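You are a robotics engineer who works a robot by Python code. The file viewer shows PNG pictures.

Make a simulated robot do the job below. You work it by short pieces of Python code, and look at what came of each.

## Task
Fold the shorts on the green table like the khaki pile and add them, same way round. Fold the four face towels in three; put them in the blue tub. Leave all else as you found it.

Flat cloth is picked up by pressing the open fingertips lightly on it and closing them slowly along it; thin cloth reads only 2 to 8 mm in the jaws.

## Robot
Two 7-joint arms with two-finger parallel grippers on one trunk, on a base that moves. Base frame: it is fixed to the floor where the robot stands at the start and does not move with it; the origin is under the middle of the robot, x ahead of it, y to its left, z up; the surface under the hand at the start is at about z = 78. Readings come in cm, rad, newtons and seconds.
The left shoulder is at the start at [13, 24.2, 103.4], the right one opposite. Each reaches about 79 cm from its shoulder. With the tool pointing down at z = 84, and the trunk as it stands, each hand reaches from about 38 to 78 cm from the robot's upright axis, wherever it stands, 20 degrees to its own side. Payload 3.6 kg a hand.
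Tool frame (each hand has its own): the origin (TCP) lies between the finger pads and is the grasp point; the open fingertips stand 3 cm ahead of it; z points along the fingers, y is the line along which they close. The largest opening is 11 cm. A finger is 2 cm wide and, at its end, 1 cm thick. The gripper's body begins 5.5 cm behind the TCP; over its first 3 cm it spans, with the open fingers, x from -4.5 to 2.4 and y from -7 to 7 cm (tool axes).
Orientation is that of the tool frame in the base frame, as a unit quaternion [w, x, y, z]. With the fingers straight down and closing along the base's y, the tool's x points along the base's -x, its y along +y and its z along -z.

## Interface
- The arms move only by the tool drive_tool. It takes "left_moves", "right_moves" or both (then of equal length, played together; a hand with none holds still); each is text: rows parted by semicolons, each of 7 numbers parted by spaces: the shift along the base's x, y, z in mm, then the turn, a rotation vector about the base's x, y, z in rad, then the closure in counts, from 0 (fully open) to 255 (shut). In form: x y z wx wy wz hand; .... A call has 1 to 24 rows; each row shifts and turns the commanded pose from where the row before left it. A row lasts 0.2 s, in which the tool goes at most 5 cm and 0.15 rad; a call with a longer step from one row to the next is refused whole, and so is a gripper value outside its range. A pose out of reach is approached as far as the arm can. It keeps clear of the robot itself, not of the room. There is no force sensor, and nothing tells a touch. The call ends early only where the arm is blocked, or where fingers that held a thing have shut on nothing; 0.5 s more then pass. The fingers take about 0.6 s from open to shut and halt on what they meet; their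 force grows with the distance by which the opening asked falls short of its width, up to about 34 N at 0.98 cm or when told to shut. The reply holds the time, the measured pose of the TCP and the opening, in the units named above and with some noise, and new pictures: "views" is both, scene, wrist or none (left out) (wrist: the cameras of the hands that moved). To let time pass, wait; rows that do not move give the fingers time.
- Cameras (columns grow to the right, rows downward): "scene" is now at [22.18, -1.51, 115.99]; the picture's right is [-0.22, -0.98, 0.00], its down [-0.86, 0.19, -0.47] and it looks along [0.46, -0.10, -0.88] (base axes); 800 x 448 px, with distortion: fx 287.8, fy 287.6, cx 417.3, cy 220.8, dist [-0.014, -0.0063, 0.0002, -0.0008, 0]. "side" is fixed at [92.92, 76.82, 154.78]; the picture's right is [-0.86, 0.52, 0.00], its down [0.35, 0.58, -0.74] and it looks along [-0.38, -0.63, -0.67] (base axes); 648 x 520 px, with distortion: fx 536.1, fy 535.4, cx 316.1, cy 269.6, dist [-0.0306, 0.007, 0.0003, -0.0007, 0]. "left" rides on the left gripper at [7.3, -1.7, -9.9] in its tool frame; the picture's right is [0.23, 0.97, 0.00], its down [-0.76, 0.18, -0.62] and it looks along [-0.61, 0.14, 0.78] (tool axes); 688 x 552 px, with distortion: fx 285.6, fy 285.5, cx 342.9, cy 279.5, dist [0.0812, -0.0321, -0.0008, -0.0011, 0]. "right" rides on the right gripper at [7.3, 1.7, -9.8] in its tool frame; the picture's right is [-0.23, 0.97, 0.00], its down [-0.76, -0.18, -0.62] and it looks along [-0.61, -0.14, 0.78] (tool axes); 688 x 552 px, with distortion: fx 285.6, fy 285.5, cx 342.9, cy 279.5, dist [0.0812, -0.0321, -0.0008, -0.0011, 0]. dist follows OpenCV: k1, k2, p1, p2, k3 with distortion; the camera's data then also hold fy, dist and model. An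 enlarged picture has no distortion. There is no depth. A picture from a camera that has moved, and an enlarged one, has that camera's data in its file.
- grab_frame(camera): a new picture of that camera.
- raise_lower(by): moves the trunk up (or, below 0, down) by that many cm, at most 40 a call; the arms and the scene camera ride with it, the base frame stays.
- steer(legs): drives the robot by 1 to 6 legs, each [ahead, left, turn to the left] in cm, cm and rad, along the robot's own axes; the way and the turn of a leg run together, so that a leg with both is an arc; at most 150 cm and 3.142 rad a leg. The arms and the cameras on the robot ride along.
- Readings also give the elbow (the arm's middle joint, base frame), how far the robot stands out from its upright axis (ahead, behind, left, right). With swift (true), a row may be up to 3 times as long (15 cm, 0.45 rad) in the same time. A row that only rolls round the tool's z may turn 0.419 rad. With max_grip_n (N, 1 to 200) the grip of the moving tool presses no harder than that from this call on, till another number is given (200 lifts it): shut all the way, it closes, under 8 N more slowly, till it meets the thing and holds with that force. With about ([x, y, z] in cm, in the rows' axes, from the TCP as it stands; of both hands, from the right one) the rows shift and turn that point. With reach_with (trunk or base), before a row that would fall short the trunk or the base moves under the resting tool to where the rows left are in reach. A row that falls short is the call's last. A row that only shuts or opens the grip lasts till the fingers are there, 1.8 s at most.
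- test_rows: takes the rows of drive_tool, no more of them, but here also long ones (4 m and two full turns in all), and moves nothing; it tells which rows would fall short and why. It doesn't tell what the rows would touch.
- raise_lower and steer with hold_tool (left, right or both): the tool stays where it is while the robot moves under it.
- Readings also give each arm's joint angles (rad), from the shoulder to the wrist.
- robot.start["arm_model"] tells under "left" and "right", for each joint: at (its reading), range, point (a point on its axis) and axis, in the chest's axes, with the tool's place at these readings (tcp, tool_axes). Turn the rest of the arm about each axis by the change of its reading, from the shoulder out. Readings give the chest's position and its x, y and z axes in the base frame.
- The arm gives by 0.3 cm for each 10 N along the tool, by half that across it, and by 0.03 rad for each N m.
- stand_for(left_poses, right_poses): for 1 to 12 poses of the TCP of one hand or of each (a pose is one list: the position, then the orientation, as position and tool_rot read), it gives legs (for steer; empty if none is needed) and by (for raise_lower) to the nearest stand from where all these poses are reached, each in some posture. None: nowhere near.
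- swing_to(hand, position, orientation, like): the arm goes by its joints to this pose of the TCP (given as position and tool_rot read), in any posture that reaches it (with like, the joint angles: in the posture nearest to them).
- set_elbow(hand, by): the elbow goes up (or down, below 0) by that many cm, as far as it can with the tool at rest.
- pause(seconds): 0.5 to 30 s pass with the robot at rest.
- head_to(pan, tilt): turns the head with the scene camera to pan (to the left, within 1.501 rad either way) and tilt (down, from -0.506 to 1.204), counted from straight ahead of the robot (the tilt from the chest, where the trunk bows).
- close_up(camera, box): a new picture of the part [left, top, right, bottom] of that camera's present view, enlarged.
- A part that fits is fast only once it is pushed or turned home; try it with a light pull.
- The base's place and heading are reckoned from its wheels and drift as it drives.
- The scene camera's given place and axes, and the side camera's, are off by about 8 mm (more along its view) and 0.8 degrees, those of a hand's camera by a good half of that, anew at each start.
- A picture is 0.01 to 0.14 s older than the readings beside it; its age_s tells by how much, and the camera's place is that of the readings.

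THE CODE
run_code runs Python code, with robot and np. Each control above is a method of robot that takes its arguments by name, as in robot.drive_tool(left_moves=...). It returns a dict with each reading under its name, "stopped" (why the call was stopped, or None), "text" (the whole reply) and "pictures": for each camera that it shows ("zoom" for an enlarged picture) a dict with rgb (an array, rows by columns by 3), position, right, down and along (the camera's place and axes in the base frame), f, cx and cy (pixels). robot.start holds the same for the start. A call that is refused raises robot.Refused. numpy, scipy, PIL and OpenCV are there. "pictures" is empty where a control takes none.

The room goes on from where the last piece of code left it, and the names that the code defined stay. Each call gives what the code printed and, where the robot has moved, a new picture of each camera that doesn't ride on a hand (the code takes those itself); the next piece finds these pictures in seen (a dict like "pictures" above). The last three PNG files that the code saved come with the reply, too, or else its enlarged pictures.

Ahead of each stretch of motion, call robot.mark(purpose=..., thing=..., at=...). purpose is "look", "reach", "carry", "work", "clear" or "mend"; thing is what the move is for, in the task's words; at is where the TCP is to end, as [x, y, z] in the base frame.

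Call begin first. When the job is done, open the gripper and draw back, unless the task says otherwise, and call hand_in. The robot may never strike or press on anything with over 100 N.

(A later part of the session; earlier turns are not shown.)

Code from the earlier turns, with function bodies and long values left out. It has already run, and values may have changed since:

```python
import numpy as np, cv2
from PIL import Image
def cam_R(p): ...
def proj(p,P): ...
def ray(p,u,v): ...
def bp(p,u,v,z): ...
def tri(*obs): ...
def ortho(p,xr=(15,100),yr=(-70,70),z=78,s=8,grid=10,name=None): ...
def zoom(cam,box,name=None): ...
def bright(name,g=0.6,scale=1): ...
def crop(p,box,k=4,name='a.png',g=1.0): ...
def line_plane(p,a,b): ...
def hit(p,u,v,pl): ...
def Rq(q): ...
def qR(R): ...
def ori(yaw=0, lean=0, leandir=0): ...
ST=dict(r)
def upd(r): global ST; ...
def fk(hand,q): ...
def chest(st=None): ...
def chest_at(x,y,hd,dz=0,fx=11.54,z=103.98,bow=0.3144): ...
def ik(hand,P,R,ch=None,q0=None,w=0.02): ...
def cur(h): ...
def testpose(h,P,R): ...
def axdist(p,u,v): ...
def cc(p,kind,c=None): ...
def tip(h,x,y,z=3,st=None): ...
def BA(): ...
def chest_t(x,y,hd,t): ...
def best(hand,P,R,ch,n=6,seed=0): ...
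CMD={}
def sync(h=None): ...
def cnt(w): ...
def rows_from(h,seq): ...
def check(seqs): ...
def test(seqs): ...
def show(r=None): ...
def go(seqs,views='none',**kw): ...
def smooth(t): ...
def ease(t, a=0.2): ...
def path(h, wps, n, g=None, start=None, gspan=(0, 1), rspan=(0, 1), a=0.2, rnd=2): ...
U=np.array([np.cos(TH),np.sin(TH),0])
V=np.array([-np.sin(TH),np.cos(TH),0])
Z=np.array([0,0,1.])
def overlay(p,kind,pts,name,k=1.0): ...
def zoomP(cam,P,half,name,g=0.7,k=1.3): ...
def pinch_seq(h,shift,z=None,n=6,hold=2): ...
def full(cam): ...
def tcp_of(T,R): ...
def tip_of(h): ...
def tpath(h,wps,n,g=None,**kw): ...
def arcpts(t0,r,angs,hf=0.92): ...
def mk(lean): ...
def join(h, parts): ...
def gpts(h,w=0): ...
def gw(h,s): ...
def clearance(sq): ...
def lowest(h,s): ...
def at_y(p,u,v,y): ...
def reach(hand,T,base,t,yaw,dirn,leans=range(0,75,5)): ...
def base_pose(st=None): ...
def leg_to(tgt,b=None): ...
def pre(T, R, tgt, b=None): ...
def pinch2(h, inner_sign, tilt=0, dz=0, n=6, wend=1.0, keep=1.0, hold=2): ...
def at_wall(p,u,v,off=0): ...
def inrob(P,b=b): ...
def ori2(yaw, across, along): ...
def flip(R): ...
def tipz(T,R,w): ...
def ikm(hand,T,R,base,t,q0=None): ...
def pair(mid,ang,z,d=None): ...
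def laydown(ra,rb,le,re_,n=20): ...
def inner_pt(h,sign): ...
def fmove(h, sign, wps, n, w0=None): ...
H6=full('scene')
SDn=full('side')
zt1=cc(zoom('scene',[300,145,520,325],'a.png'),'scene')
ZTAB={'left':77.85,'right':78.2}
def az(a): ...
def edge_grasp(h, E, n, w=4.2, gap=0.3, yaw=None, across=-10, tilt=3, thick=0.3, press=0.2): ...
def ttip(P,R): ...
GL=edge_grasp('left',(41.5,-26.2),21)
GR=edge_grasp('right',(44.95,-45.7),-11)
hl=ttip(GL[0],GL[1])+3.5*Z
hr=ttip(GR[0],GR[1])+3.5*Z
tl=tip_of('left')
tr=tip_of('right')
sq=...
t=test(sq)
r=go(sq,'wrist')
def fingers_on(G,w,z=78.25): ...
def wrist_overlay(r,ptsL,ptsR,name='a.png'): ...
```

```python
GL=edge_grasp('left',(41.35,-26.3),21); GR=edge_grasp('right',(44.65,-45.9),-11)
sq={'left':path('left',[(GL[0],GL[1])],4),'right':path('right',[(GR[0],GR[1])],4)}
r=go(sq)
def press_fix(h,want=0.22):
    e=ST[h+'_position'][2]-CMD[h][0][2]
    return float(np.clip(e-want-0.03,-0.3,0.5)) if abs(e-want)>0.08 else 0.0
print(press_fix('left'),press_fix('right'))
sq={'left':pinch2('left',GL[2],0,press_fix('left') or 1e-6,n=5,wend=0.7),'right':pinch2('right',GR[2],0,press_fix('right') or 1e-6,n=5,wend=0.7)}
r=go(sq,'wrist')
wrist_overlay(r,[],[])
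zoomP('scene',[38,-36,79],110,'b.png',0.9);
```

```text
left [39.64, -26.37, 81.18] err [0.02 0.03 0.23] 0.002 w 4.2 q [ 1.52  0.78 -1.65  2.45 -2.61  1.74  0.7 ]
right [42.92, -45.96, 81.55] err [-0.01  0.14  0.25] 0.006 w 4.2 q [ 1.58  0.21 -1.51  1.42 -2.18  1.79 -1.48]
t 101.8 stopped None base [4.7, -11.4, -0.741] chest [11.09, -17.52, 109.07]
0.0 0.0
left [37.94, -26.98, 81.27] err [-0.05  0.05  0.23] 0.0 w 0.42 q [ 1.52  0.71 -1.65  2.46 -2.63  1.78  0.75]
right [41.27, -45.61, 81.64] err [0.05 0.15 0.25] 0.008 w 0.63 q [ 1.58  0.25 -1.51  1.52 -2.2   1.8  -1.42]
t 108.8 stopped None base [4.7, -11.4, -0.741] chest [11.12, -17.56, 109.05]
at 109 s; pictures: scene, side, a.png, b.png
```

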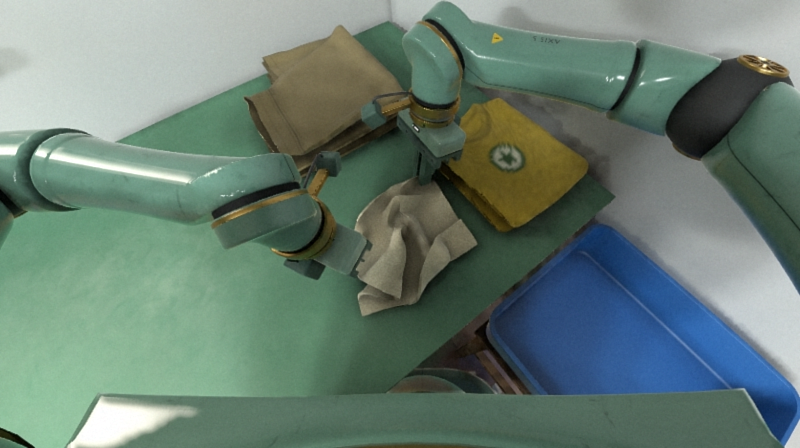

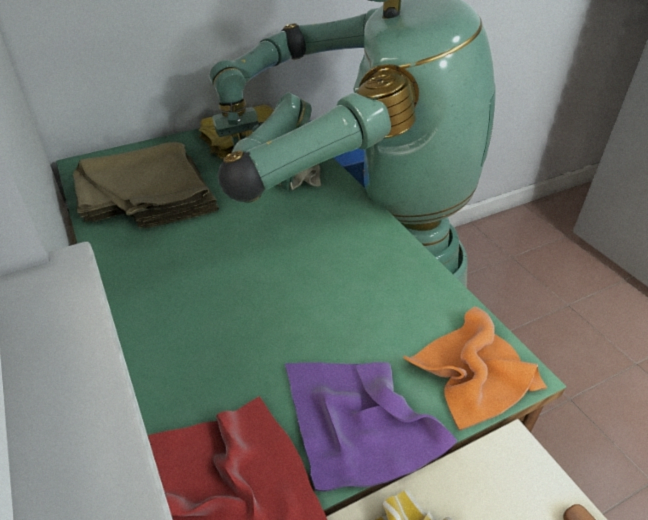

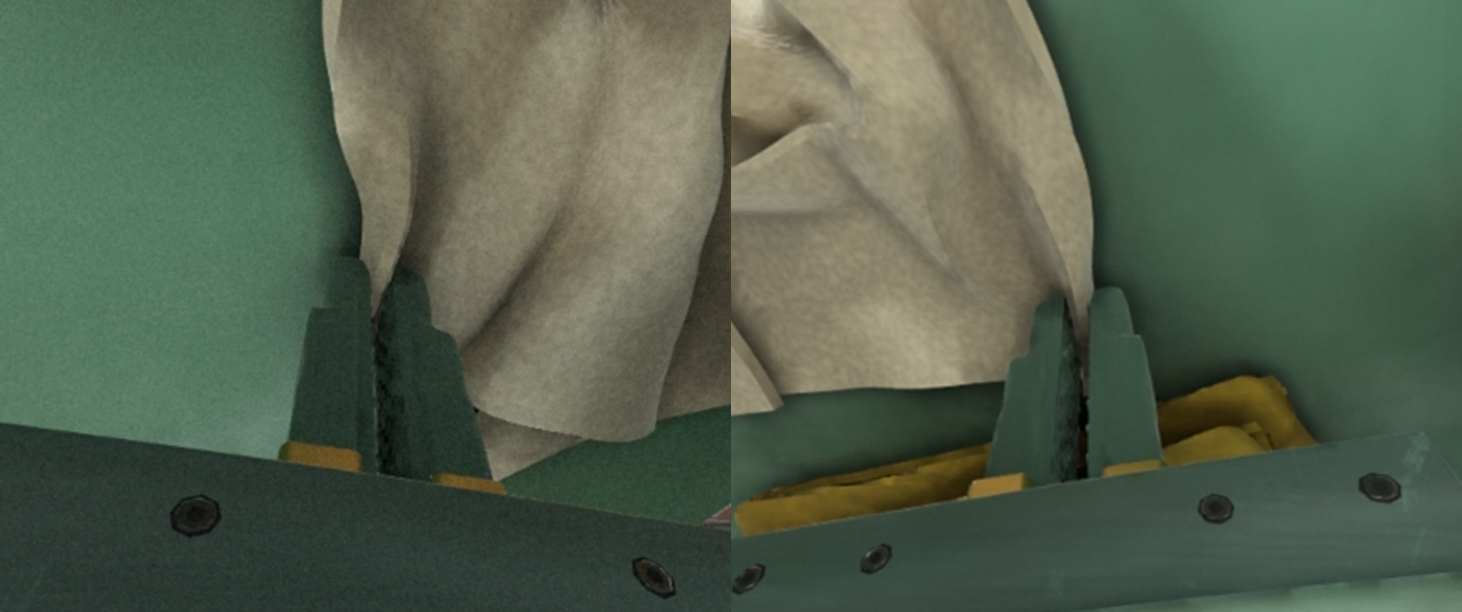

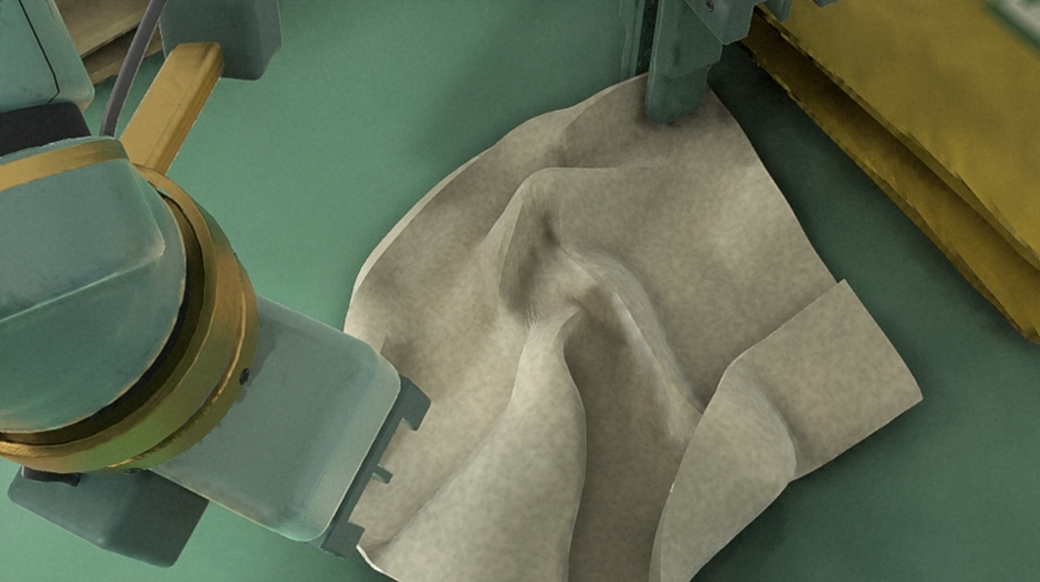

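```python
def hold_ori(h,n,lean=0,across=-10):
    # edge held with outward normal n; cameras inside; lean>0: fingers point toward azimuth n
    return ori2(n+90,across,-lean) if h=='left' else ori2(n-90,across,lean)
def pairn(mid,n,z,d):
    m=np.array([mid[0],mid[1],z],float); e=az(n+90); return m+e*d/2,m-e*d/2
def rob(fw,lt,b=None):
    b=base_pose() if b is None else b; return (np.array([b[0],b[1],0])+az(b[2])*fw+az(b[2]+90)*lt)[:2]
tl=tip_of('left'); tr=tip_of('right'); b=base_pose(); DT=20.2
m0=(tl+tr)[:2]/2
w1=pairn(m0+[0.3,0],9,84,19.6); w2=pairn(m0+[3,0],-10,95,DT); w3=pairn(rob(52,7),b[2],104.5,DT)
sq={h:tpath(h,[(w1[i],None),(w2[i],None),(w3[i],hold_ori(h,b[2],10))],13) for i,h in enumerate(('left','right'))}
t=test(sq); print(t,clearance(sq),[round(np.linalg.norm(ttip(a[0],a[1])-ttip(c[0],c[1])),1) for a,c in zip(sq['left'],sq['right'])])
if 'every' in t and min(clearance(sq))>1.5:
    robot.mark(purpose="carry", thing="cream face towel", at=list(sq['left'][-1][0]))
    r=go(sq)
    if not r['stopped'] and min(r['left_width'],r['right_width'])>0.15:
        BW=np.array([3.0,5.0,-3.7])
        robot.mark(purpose="carry", thing="cream face towel", at=[55,19,107.5])
        r=upd(robot.steer(legs=[leg_to(BW)])); sync(); show(); print(base_pose())
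        zoomP('side',(tip_of('left')+tip_of('right'))/2-10*Z,110,'b.png',0.9)
```

```text
left hand would fall short: row 3 (row 3: joint 4 at its end (1 is at the shoulder); short by 1.1 cm and 0.035 rad; another posture of the arm reaches the last pose; with reach_with the robot looks for a place from which the rows are in reach) [3.6, 4.0, 4.5, 4.6, 4.7, 4.6, 4.4, 4.1, 3.9, 3.9, 4.2, 4.5, 4.7] [np.float64(18.1), np.float64(18.6), np.float64(19.2), np.float64(19.4), np.float64(19.6), np.float64(19.7), np.float64(19.5), np.float64(19.3), np.float64(19.2), np.float64(19.3), np.float64(19.7), np.float64(20.1), np.float64(20.2)]
at 109 s; pictures: scene, side
```

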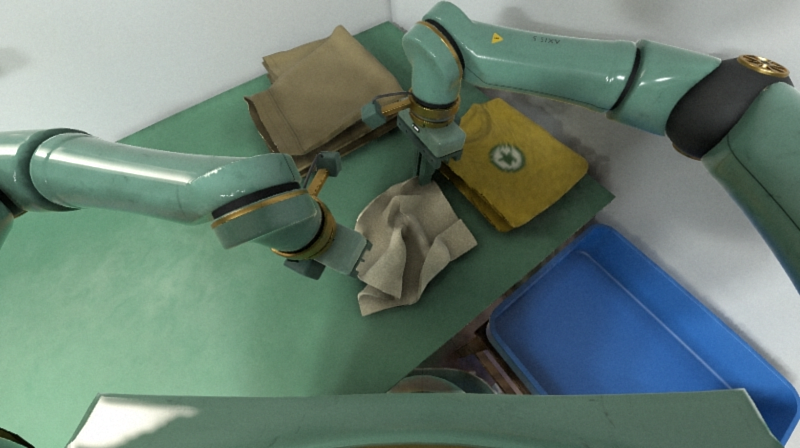

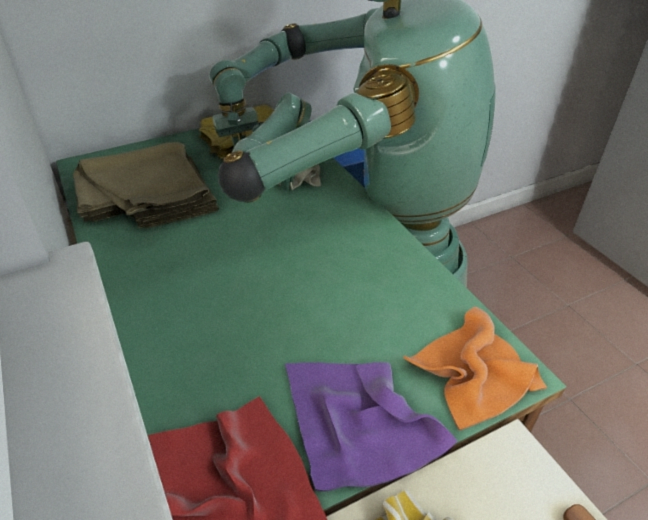

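```python
w1=pairn(m0+[2.5,-0.5],3,83.5,19.6); w2=pairn(m0+[6,-1],-15,95,DT); w3=pairn(rob(52,7),b[2],104.5,DT)
sq={h:tpath(h,[(w1[i],None),(w2[i],None),(w3[i],hold_ori(h,b[2],10))],13) for i,h in enumerate(('left','right'))}
t=test(sq); print(t,clearance(sq))
if 'every' in t and min(clearance(sq))>1.5:
    robot.mark(purpose="carry", thing="cream face towel", at=list(sq['left'][-1][0]))
    r=go(sq)
    if not r['stopped'] and min(r['left_width'],r['right_width'])>0.15:
        BW=np.array([3.0,5.0,-3.7])
        robot.mark(purpose="carry", thing="cream face towel", at=[55,19,107.5])
        r=upd(robot.steer(legs=[leg_to(BW)])); sync(); show(); print(base_pose())
        zoomP('side',(tip_of('left')+tip_of('right'))/2-10*Z,110,'b.png',0.9)
```

```text
every row is in reach [3.6, 3.9, 4.3, 4.5, 4.5, 4.6, 4.5, 4.3, 4.1, 4.0, 4.3, 4.5, 4.7]
left [54.42, -32.72, 107.46] err [0.05 0.01 0.05] 0.005 w 0.42 q [ 2.2   0.8  -1.5   1.84 -1.91  1.94 -1.12]
right [40.02, -48.26, 107.43] err [-0.05  0.18  0.02] 0.004 w 0.42 q [ 2.02  0.36 -1.26  1.68 -2.2   2.13 -0.96]
t 111.8 stopped None base [4.7, -11.4, -0.741] chest [11.17, -17.57, 109.06]
left [55.09, 19.65, 107.38] err [0. 0. 0.] 0.0 w 0.42 q [ 2.2   0.8  -1.5   1.84 -1.91  1.94 -1.13]
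right [53.85, -1.49, 107.47] err [0. 0. 0.] 0.0 w 0.42 q [ 2.02  0.36 -1.26  1.68 -2.21  2.13 -0.96]
t 114.4 stopped None base [3.11, 4.81, -0.055] chest [12.02, 4.08, 109.03]
[ 2.73650885  4.86898966 -3.13565304]
at 116 s; pictures: scene, side, b.png
```

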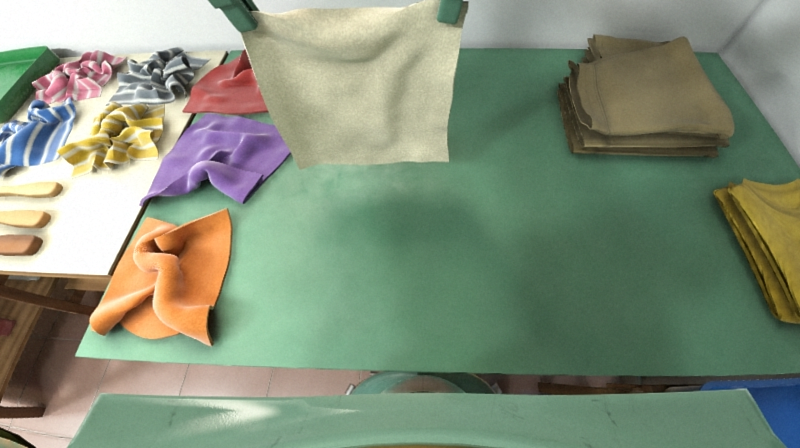

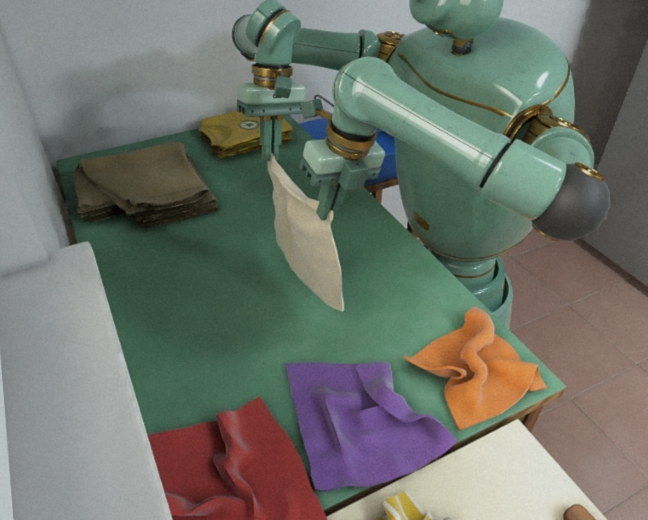

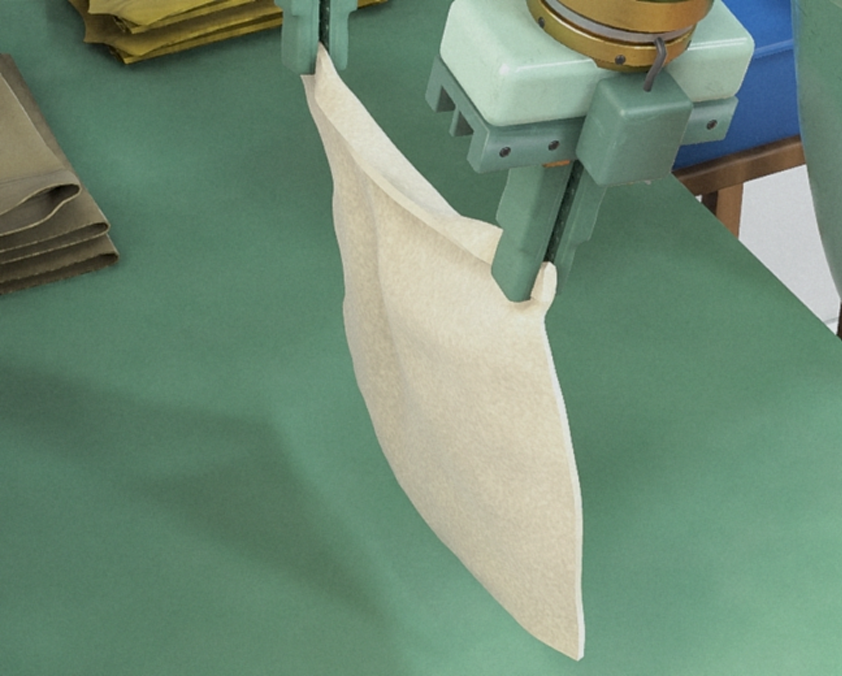

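```python
Hn=full('scene'); SDn=full('side')
print(tri((Hn,299,168),(SDn,343,311)), tip_of('left'),tip_of('right'))
N0=-3.5
def wpt(u,v): return (np.array([50.,2.,0])+U*u+V*v)[:2]     # work area: u away from me, v to the left
def both(wps,n,d,g=None,**kw):
    # wps: (u,v,z,lean or None)
    out={}
    for i,h in enumerate(('left','right')):
        out[h]=tpath(h,[(pairn(wpt(u,v),N0,z+(ZTAB[h]-77.85),d)[i],None if l is None else hold_ori(h,N0,l)) for u,v,z,l in wps],n,g,**kw)
    return out
sq=both([(14,1,103.5,None),(17.5,0,101,15),(8,0,91.5,None),(-1,0,83.5,None),(-9.5,0,80.6,20)],19,DT,a=0.15)
t=test(sq); print(t,min(clearance(sq)))
if 'every' in t:
    robot.mark(purpose="work", thing="cream face towel", at=list(sq['left'][-1][0]))
    r=go(sq,'wrist')
    wrist_overlay(r,[],[])
    zs=zoomP('side',[50,2,79],110,'b.png',0.9)
    zsc=zoomP('scene',[50,2,79],140,None); ortho(zsc,z=78.25,xr=(30,70),yr=(-20,24),s=20,grid=2,name='c.png')
```

```text
(array([53.19756253, 21.52005219, 83.39301233]), [np.float64(0.04906823672691028), np.float64(0.04906823672690008)]) [ 55.57193693  19.09826745 104.47082005] [ 54.3908139   -1.00478883 104.55931444]
left hand would fall short: row 18, 19 (row 18: joint 4 at its end (1 is at the shoulder); short by 1.0 cm and 0.0 rad; the last pose is in reach with the trunk moved by 5.0 cm; with reach_with the robot looks for a place from which the rows are in reach)
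right hand would fall short: row 18, 19 (row 18: joint 4, 5 at its end (1 is at the shoulder); short by 1.3 cm and 0.0 rad; the last pose is in reach with the trunk moved by 5.0 cm; with reach_with the robot looks for a place from which the rows are in reach) 4.6
at 117 s; pictures: scene, side
```

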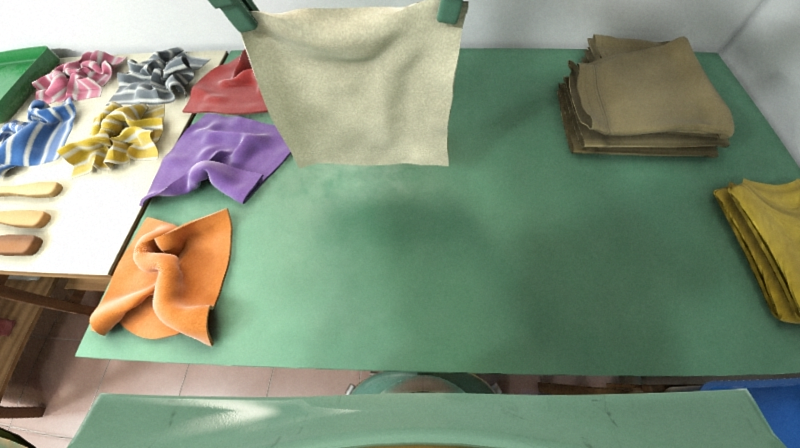

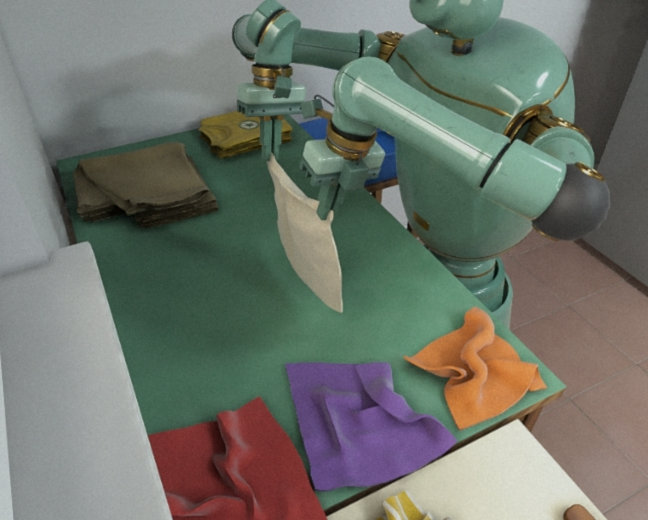

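```python
def wpt(u,v): return (np.array([53.,2.,0])+U*u+V*v)[:2]
sq=both([(12,1,103,None),(18,0,100.3,18),(11,0,96.0,None),(5,0,90,None),(-2,0,83.5,None),(-9.5,0,80.6,12)],19,DT,a=0.15)
t=test(sq); print(t,min(clearance(sq)))
if 'every' in t:
    robot.mark(purpose="work", thing="cream face towel", at=list(sq['left'][-1][0]))
    r=go(sq,'wrist')
    wrist_overlay(r,[],[])
    zs=zoomP('side',[53,2,79],110,'b.png',0.9)
    zsc=zoomP('scene',[53,2,79],140,None); ortho(zsc,z=78.25,xr=(34,74),yr=(-20,24),s=20,grid=2,name='c.png')
```

```text
every row is in reach 4.6
left [43.51, 13.31, 83.52] err [-0.04  0.09  0.03] 0.006 w 0.42 q [ 1.69  0.74 -1.71  2.38 -2.5   1.58 -0.38]
right [42.21, -8.01, 83.82] err [-0.05 -0.03 -0.02] 0.002 w 0.42 q [ 1.46  0.72 -1.46  2.38 -2.64  1.83 -0.53]
t 121.1 stopped None base [3.11, 4.81, -0.055] chest [12.0, 4.11, 109.01]
at 121 s; pictures: scene, side, a.png, b.png, c.png
```

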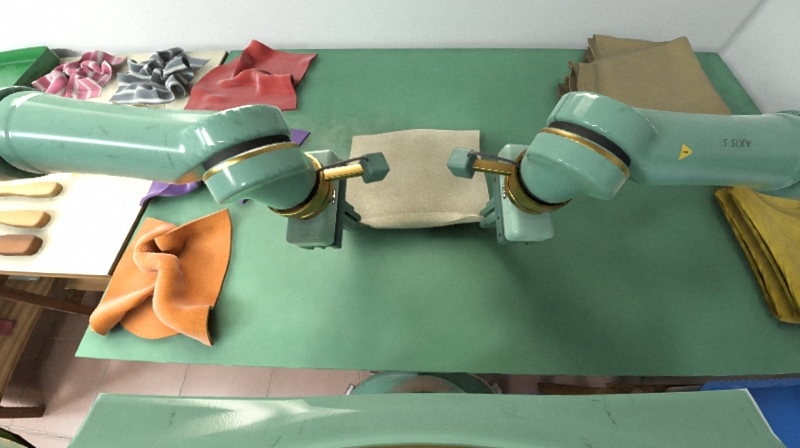

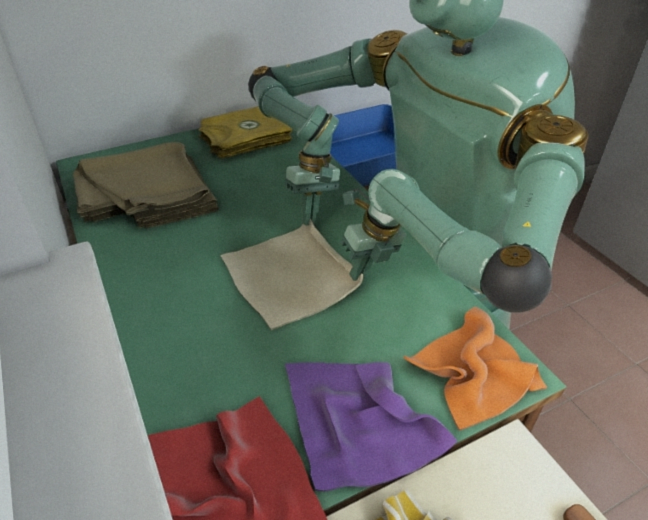

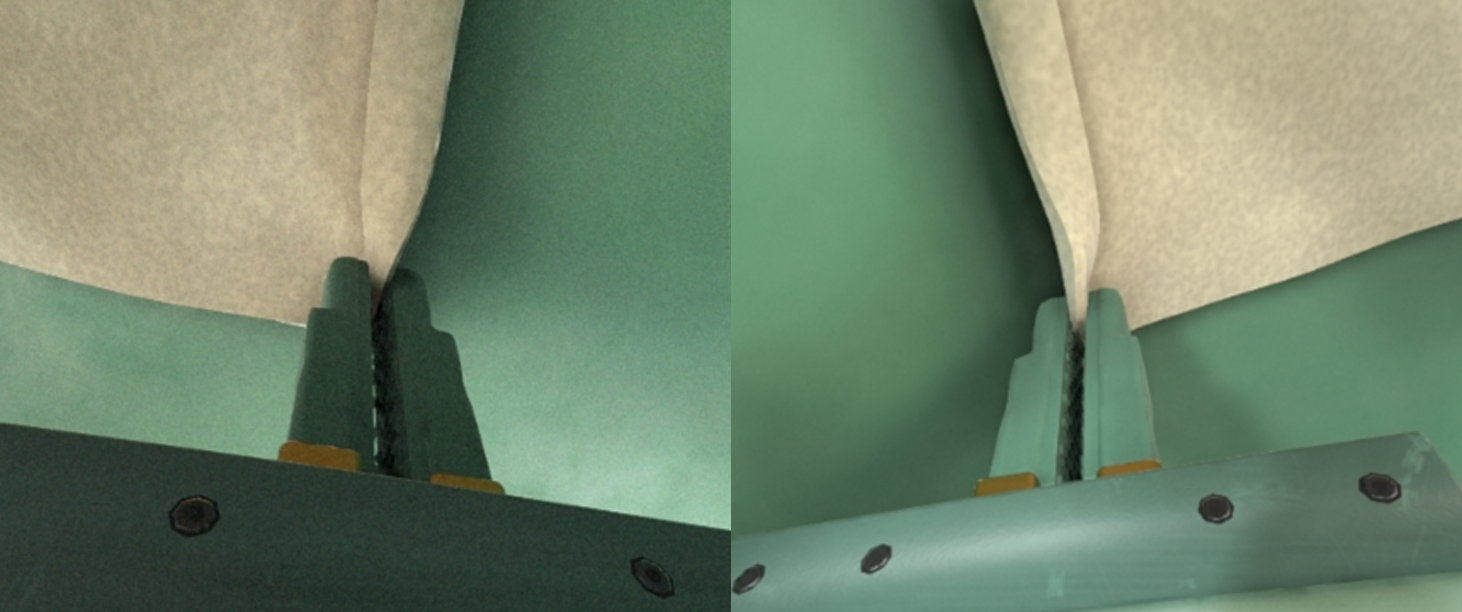

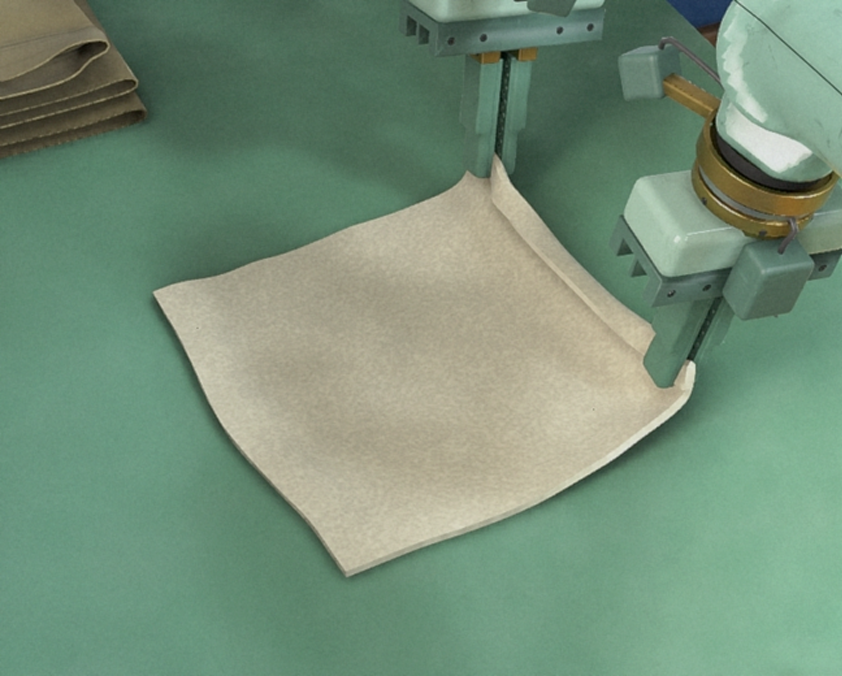

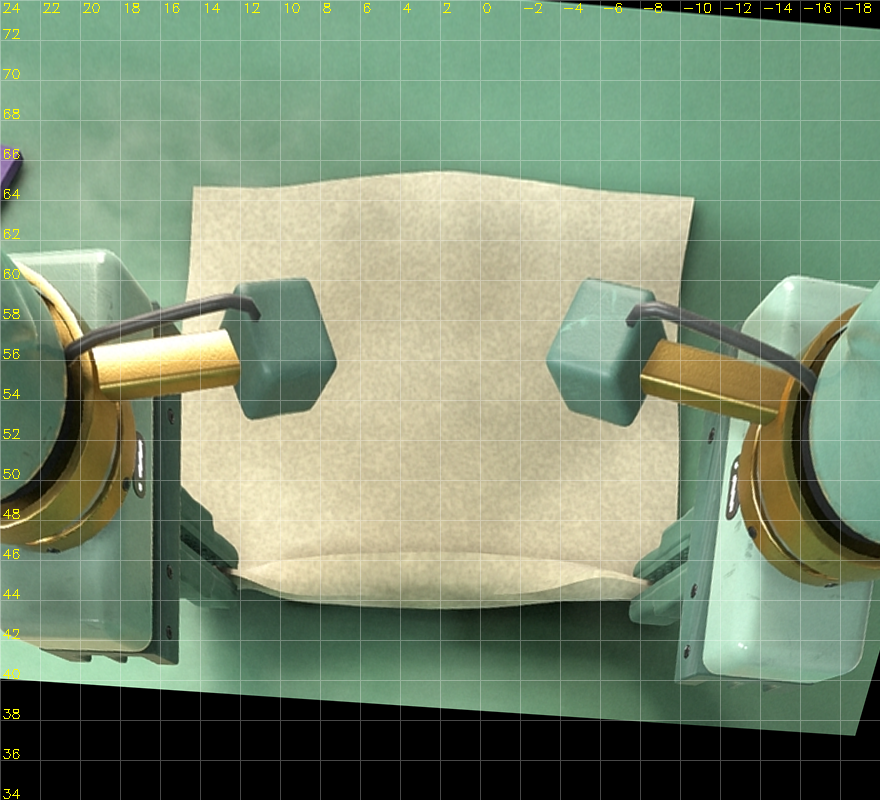

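```python
N0=-1.8
sq=both([(-7.8,0,82.5,None),(-4.5,0,82.5,None),(-2.0,0,80.6,None),(-1.6,0,79.3,3)],8,DT,a=0.15)
t=test(sq); print(t,min(clearance(sq)))
if 'every' in t:
    robot.mark(purpose="work", thing="cream face towel", at=list(sq['left'][-1][0]))
    r=go(sq)
    zs=zoomP('side',[55,2,79],80,'a.png',0.9)
    sq={'left':fmove('left',1,[(inner_pt('left',1),None,5.0)],[4]),'right':fmove('right',-1,[(inner_pt('right',-1),None,5.0)],[4])}
    robot.mark(purpose="clear", thing="cream face towel", at=list(sq['left'][-1][0]))
    r=go(sq,'wrist')
    wrist_overlay(r,[],[],'c.png')
    zs=zoomP('side',[55,2,79],80,'b.png',0.9)
```

```text
every row is in reach 4.7
left [51.54, 12.78, 82.34] err [-0.04  0.06  0.09] 0.004 w 0.42 q [ 1.68  0.66 -1.65  1.97 -2.2   1.52 -0.68]
right [50.87, -8.5, 82.59] err [-0.04  0.01 -0.01] 0.006 w 0.42 q [ 1.49  0.64 -1.41  1.94 -2.37  1.74 -0.86]
t 123.1 stopped None base [3.11, 4.81, -0.055] chest [12.0, 4.11, 109.01]
left [53.88, 12.7, 82.38] err [0.01 0.05 0.01] 0.001 w 5.0 q [ 1.69  0.64 -1.64  1.87 -2.16  1.52 -0.75]
right [53.17, -8.55, 82.71] err [-0.03  0.04 -0.01] 0.003 w 5.0 q [ 1.51  0.61 -1.41  1.85 -2.34  1.73 -0.92]
t 124.3 stopped None base [3.11, 4.81, -0.055] chest [12.02, 4.11, 109.01]
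at 124 s; pictures: scene, side, a.png, c.png, b.png
```

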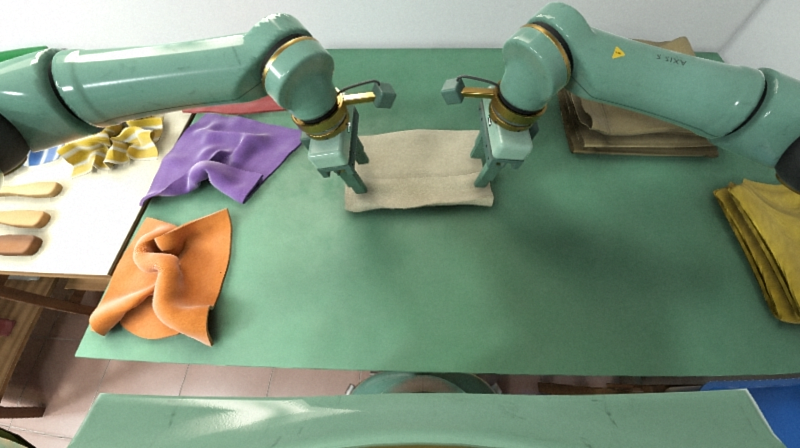

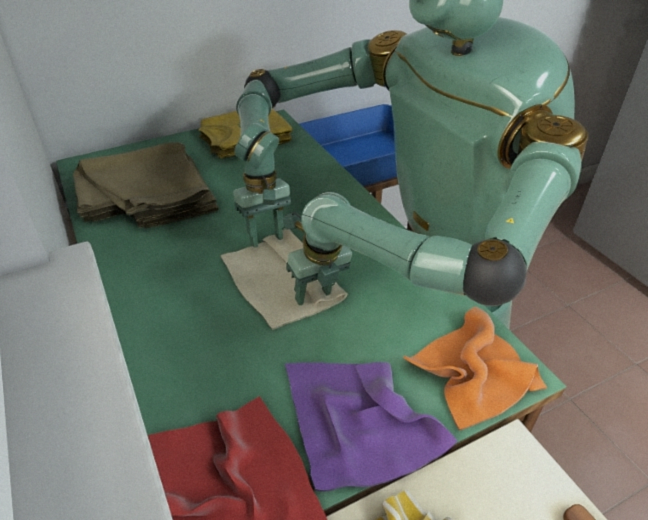

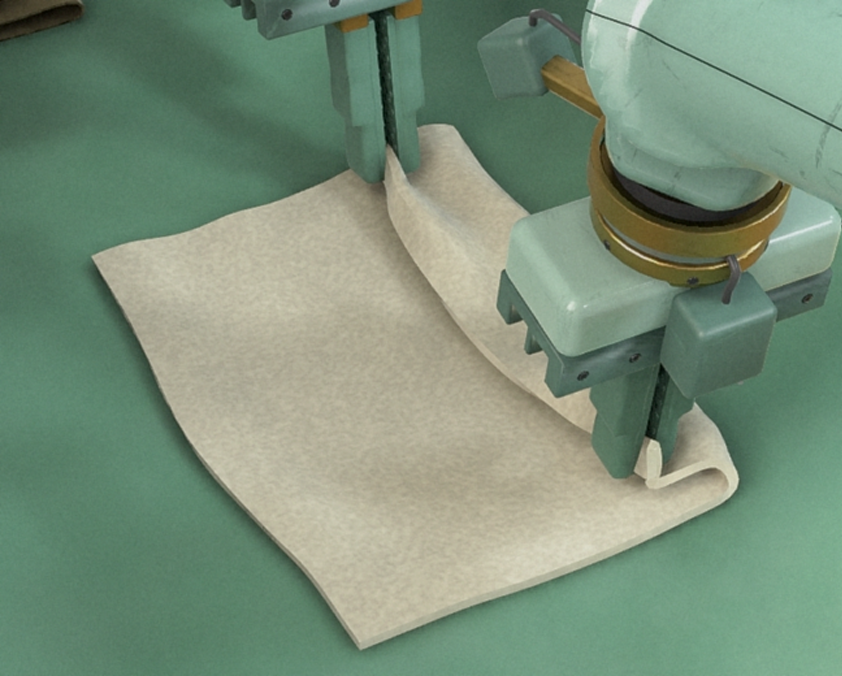

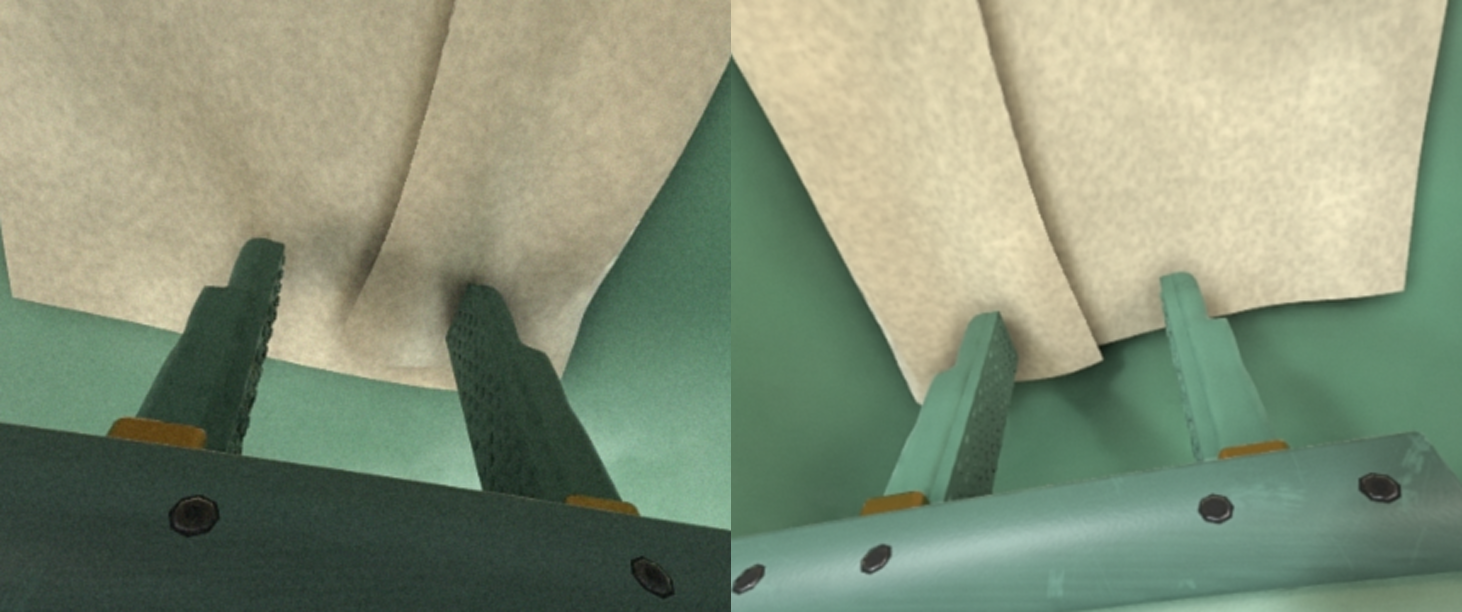

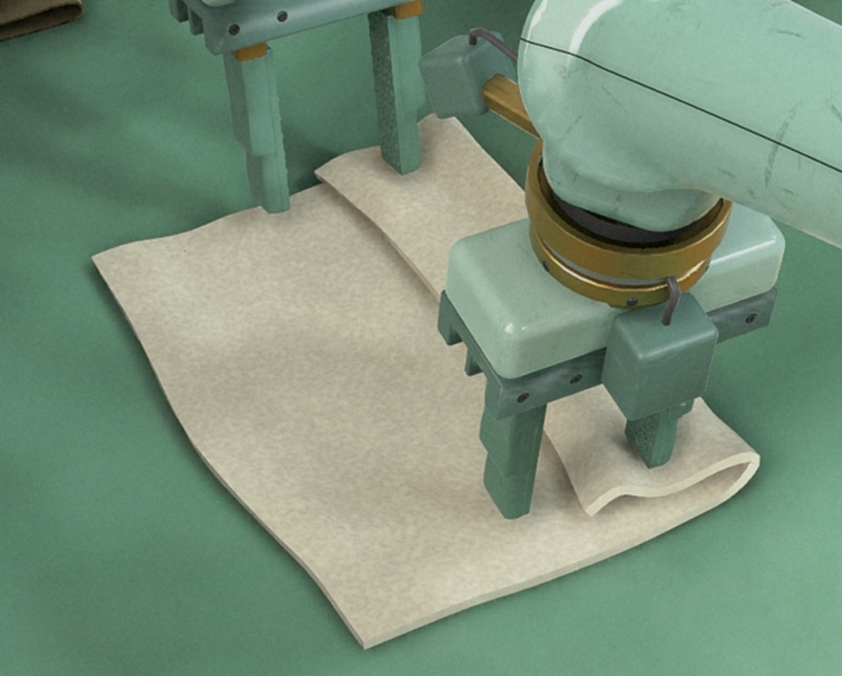

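```python
def hop(G,n=7,up=3.0,w=4.2,hover=2.5,lift=None):
    sq={}
    for h in G:
        t0=tip_of(h); t1=ttip(G[h][0],G[h][1]); zz=max(t0[2],t1[2])+up
        wps=[(np.r_[t0[:2]+0.08*(t1-t0)[:2],zz],None)]
        if hover<up: wps.append((np.r_[t1[:2],zz],None))
        wps.append((t1+hover*Z,G[h][1]))
        sq[h]=tpath(h,wps,n,cnt(w),gspan=(.3,.9),rspan=(.12,1))
    return sq
G={'left':edge_grasp('left',(64.6,12.1),-1,w=4.0),'right':edge_grasp('right',(64.2,-8.4),-5,w=4.0)}
sq=hop(G,6,2.6,4.0,2.6); t=test(sq); print(t,min(clearance(sq)))
robot.mark(purpose="reach", thing="cream face towel", at=list(G['left'][0]))
r=go(sq,'wrist'); wrist_overlay(r,fingers_on(G['left'],4.0),fingers_on(G['right'],4.0))
zsc=zoomP('scene',[55,2,79],110,None); ortho(zsc,z=78.9,xr=(40,70),yr=(-16,20),s=24,grid=2,name='c.png'); zs=zoomP('side',[55,2,79],80,'b.png',0.9)
```

```text
every row is in reach 4.7
left [62.98, 12.7, 83.59] err [-0.08  0.05  0.04] 0.006 w 4.09 q [ 1.74  0.45 -1.64  1.34 -1.96  1.61 -1.14]
right [62.57, -8.8, 83.92] err [-0.04 -0.02  0.02] 0.001 w 4.09 q [ 1.62  0.4  -1.42  1.28 -2.17  1.78 -1.22]
t 126.0 stopped None base [3.11, 4.81, -0.055] chest [12.01, 4.12, 109.01]
at 126 s; pictures: scene, side, a.png, c.png, b.png
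```

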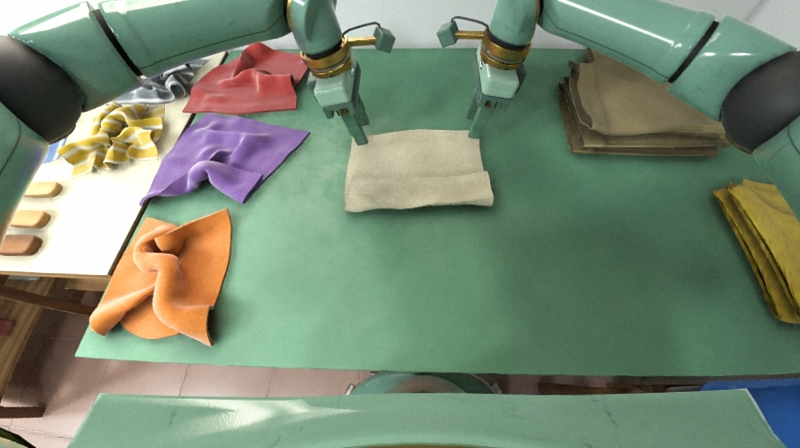

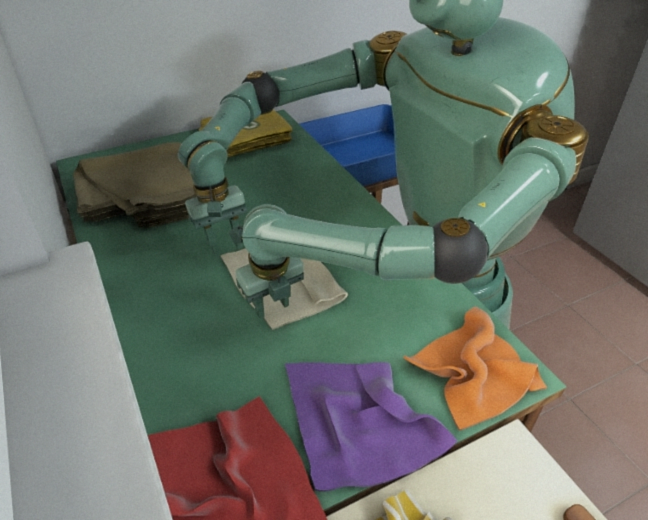

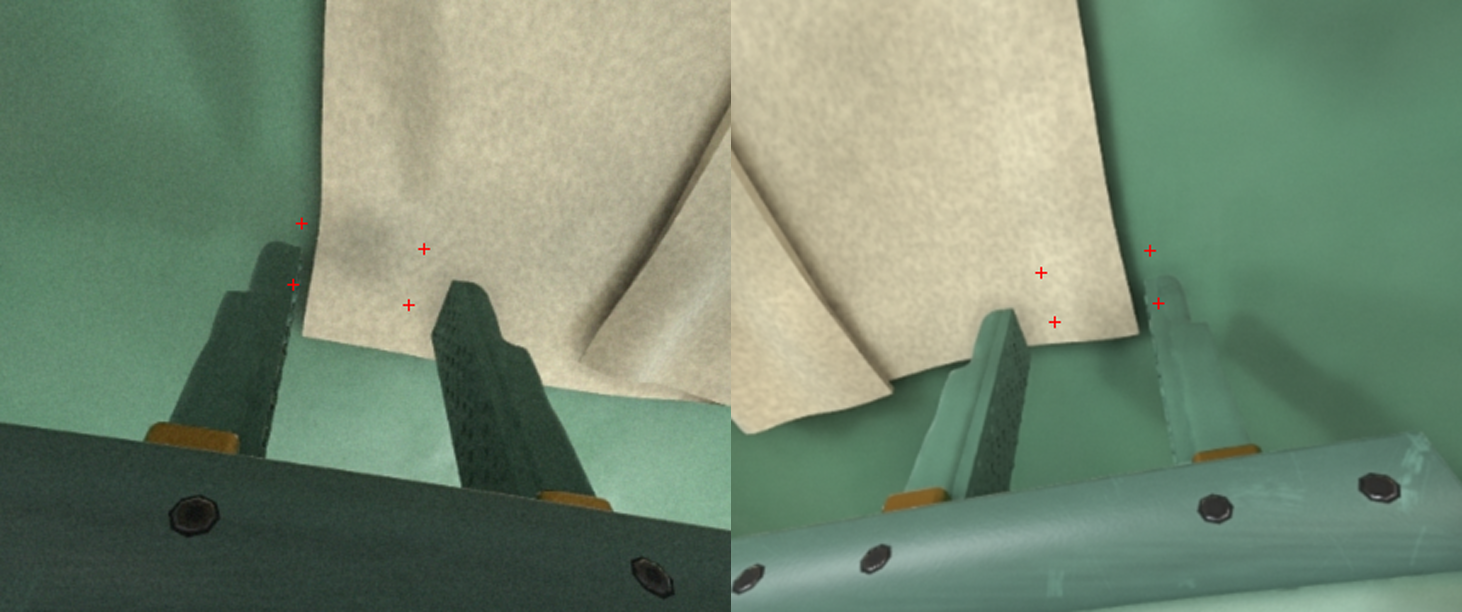

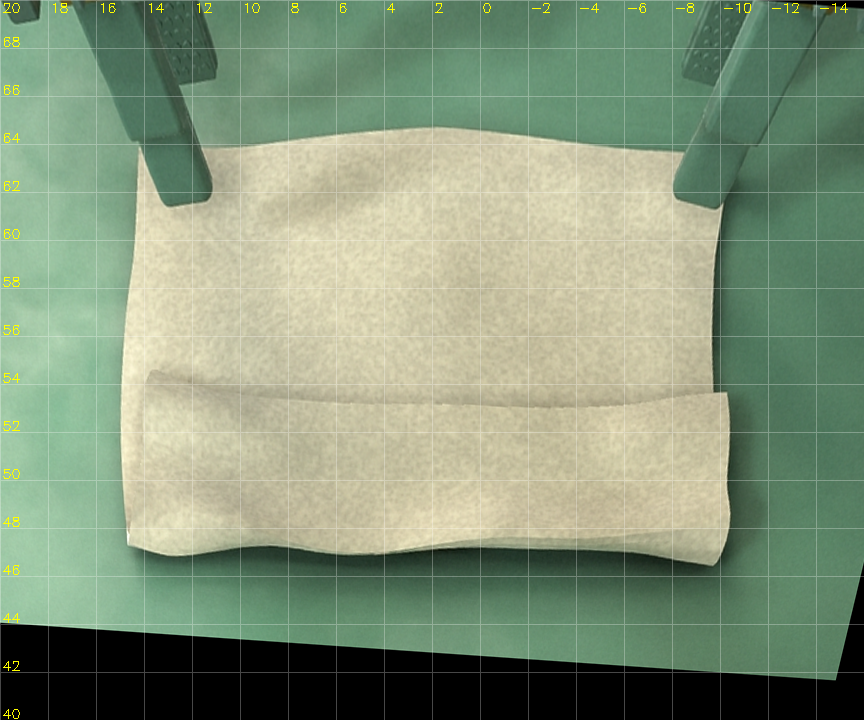

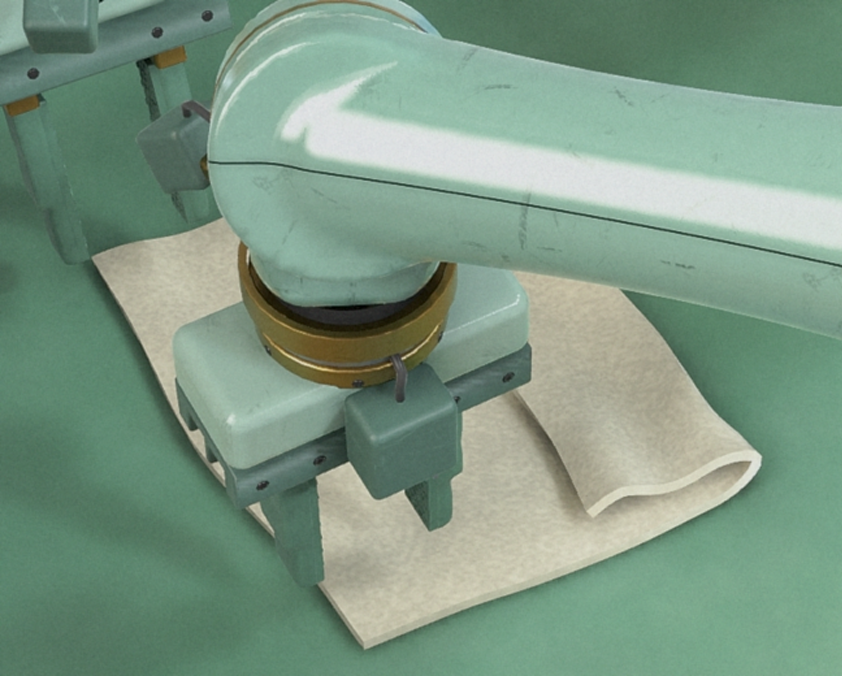

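```python
def land_pinch(G,thing,wend=0.7,n=5,nd=4,want=0.22):
    sq={h:path(h,[(G[h][0],G[h][1])],nd) for h in G}
    t=test(sq)
    if 'every' not in t: print(t); return None
    r=go(sq)
    if r['stopped']: return None
    sq={}
    for h in G:
        dz=press_fix(h,want); s=pinch2(h,G[h][2],0,0,n=n,wend=wend,hold=0)
        sq[h]=[(P+dz*Z,R,g) for P,R,g in s]
    r=go(sq,'wrist'); return r
G={'left':edge_grasp('left',(64.35,12.3),-1,w=4.05),'right':edge_grasp('right',(63.75,-8.5),-5,w=4.05)}
r=land_pinch(G,'cream face towel')
wrist_overlay(r,[],[]); zs=zoomP('side',[58,2,79],80,'b.png',0.9)
print(tip_of('left'),tip_of('right'))
```

```text
left [62.72, 12.85, 81.21] err [-0.07  0.    0.26] 0.006 w 3.78 q [ 1.69  0.45 -1.64  1.33 -1.97  1.56 -1.13]
right [62.03, -8.87, 81.55] err [-0.11  0.01  0.25] 0.004 w 3.74 q [ 1.57  0.4  -1.43  1.29 -2.18  1.74 -1.2 ]
t 127.4 stopped None base [3.11, 4.8, -0.055] chest [11.9, 4.1, 109.05]
left [61.08, 12.91, 81.27] err [-0.06  0.03  0.23] 0.003 w 0.45 q [ 1.69  0.49 -1.64  1.43 -1.99  1.56 -1.06]
right [60.47, -8.72, 81.64] err [-0.03  0.02  0.25] 0.004 w 0.63 q [ 1.54  0.44 -1.4   1.39 -2.23  1.75 -1.15]
t 133.9 stopped None base [3.11, 4.81, -0.055] chest [11.92, 4.11, 109.08]
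[60.97500018 12.35891084 78.0864432 ] [60.38733093 -8.20580458 78.4364432 ]
at 134 s; pictures: scene, side, a.png, b.png
```

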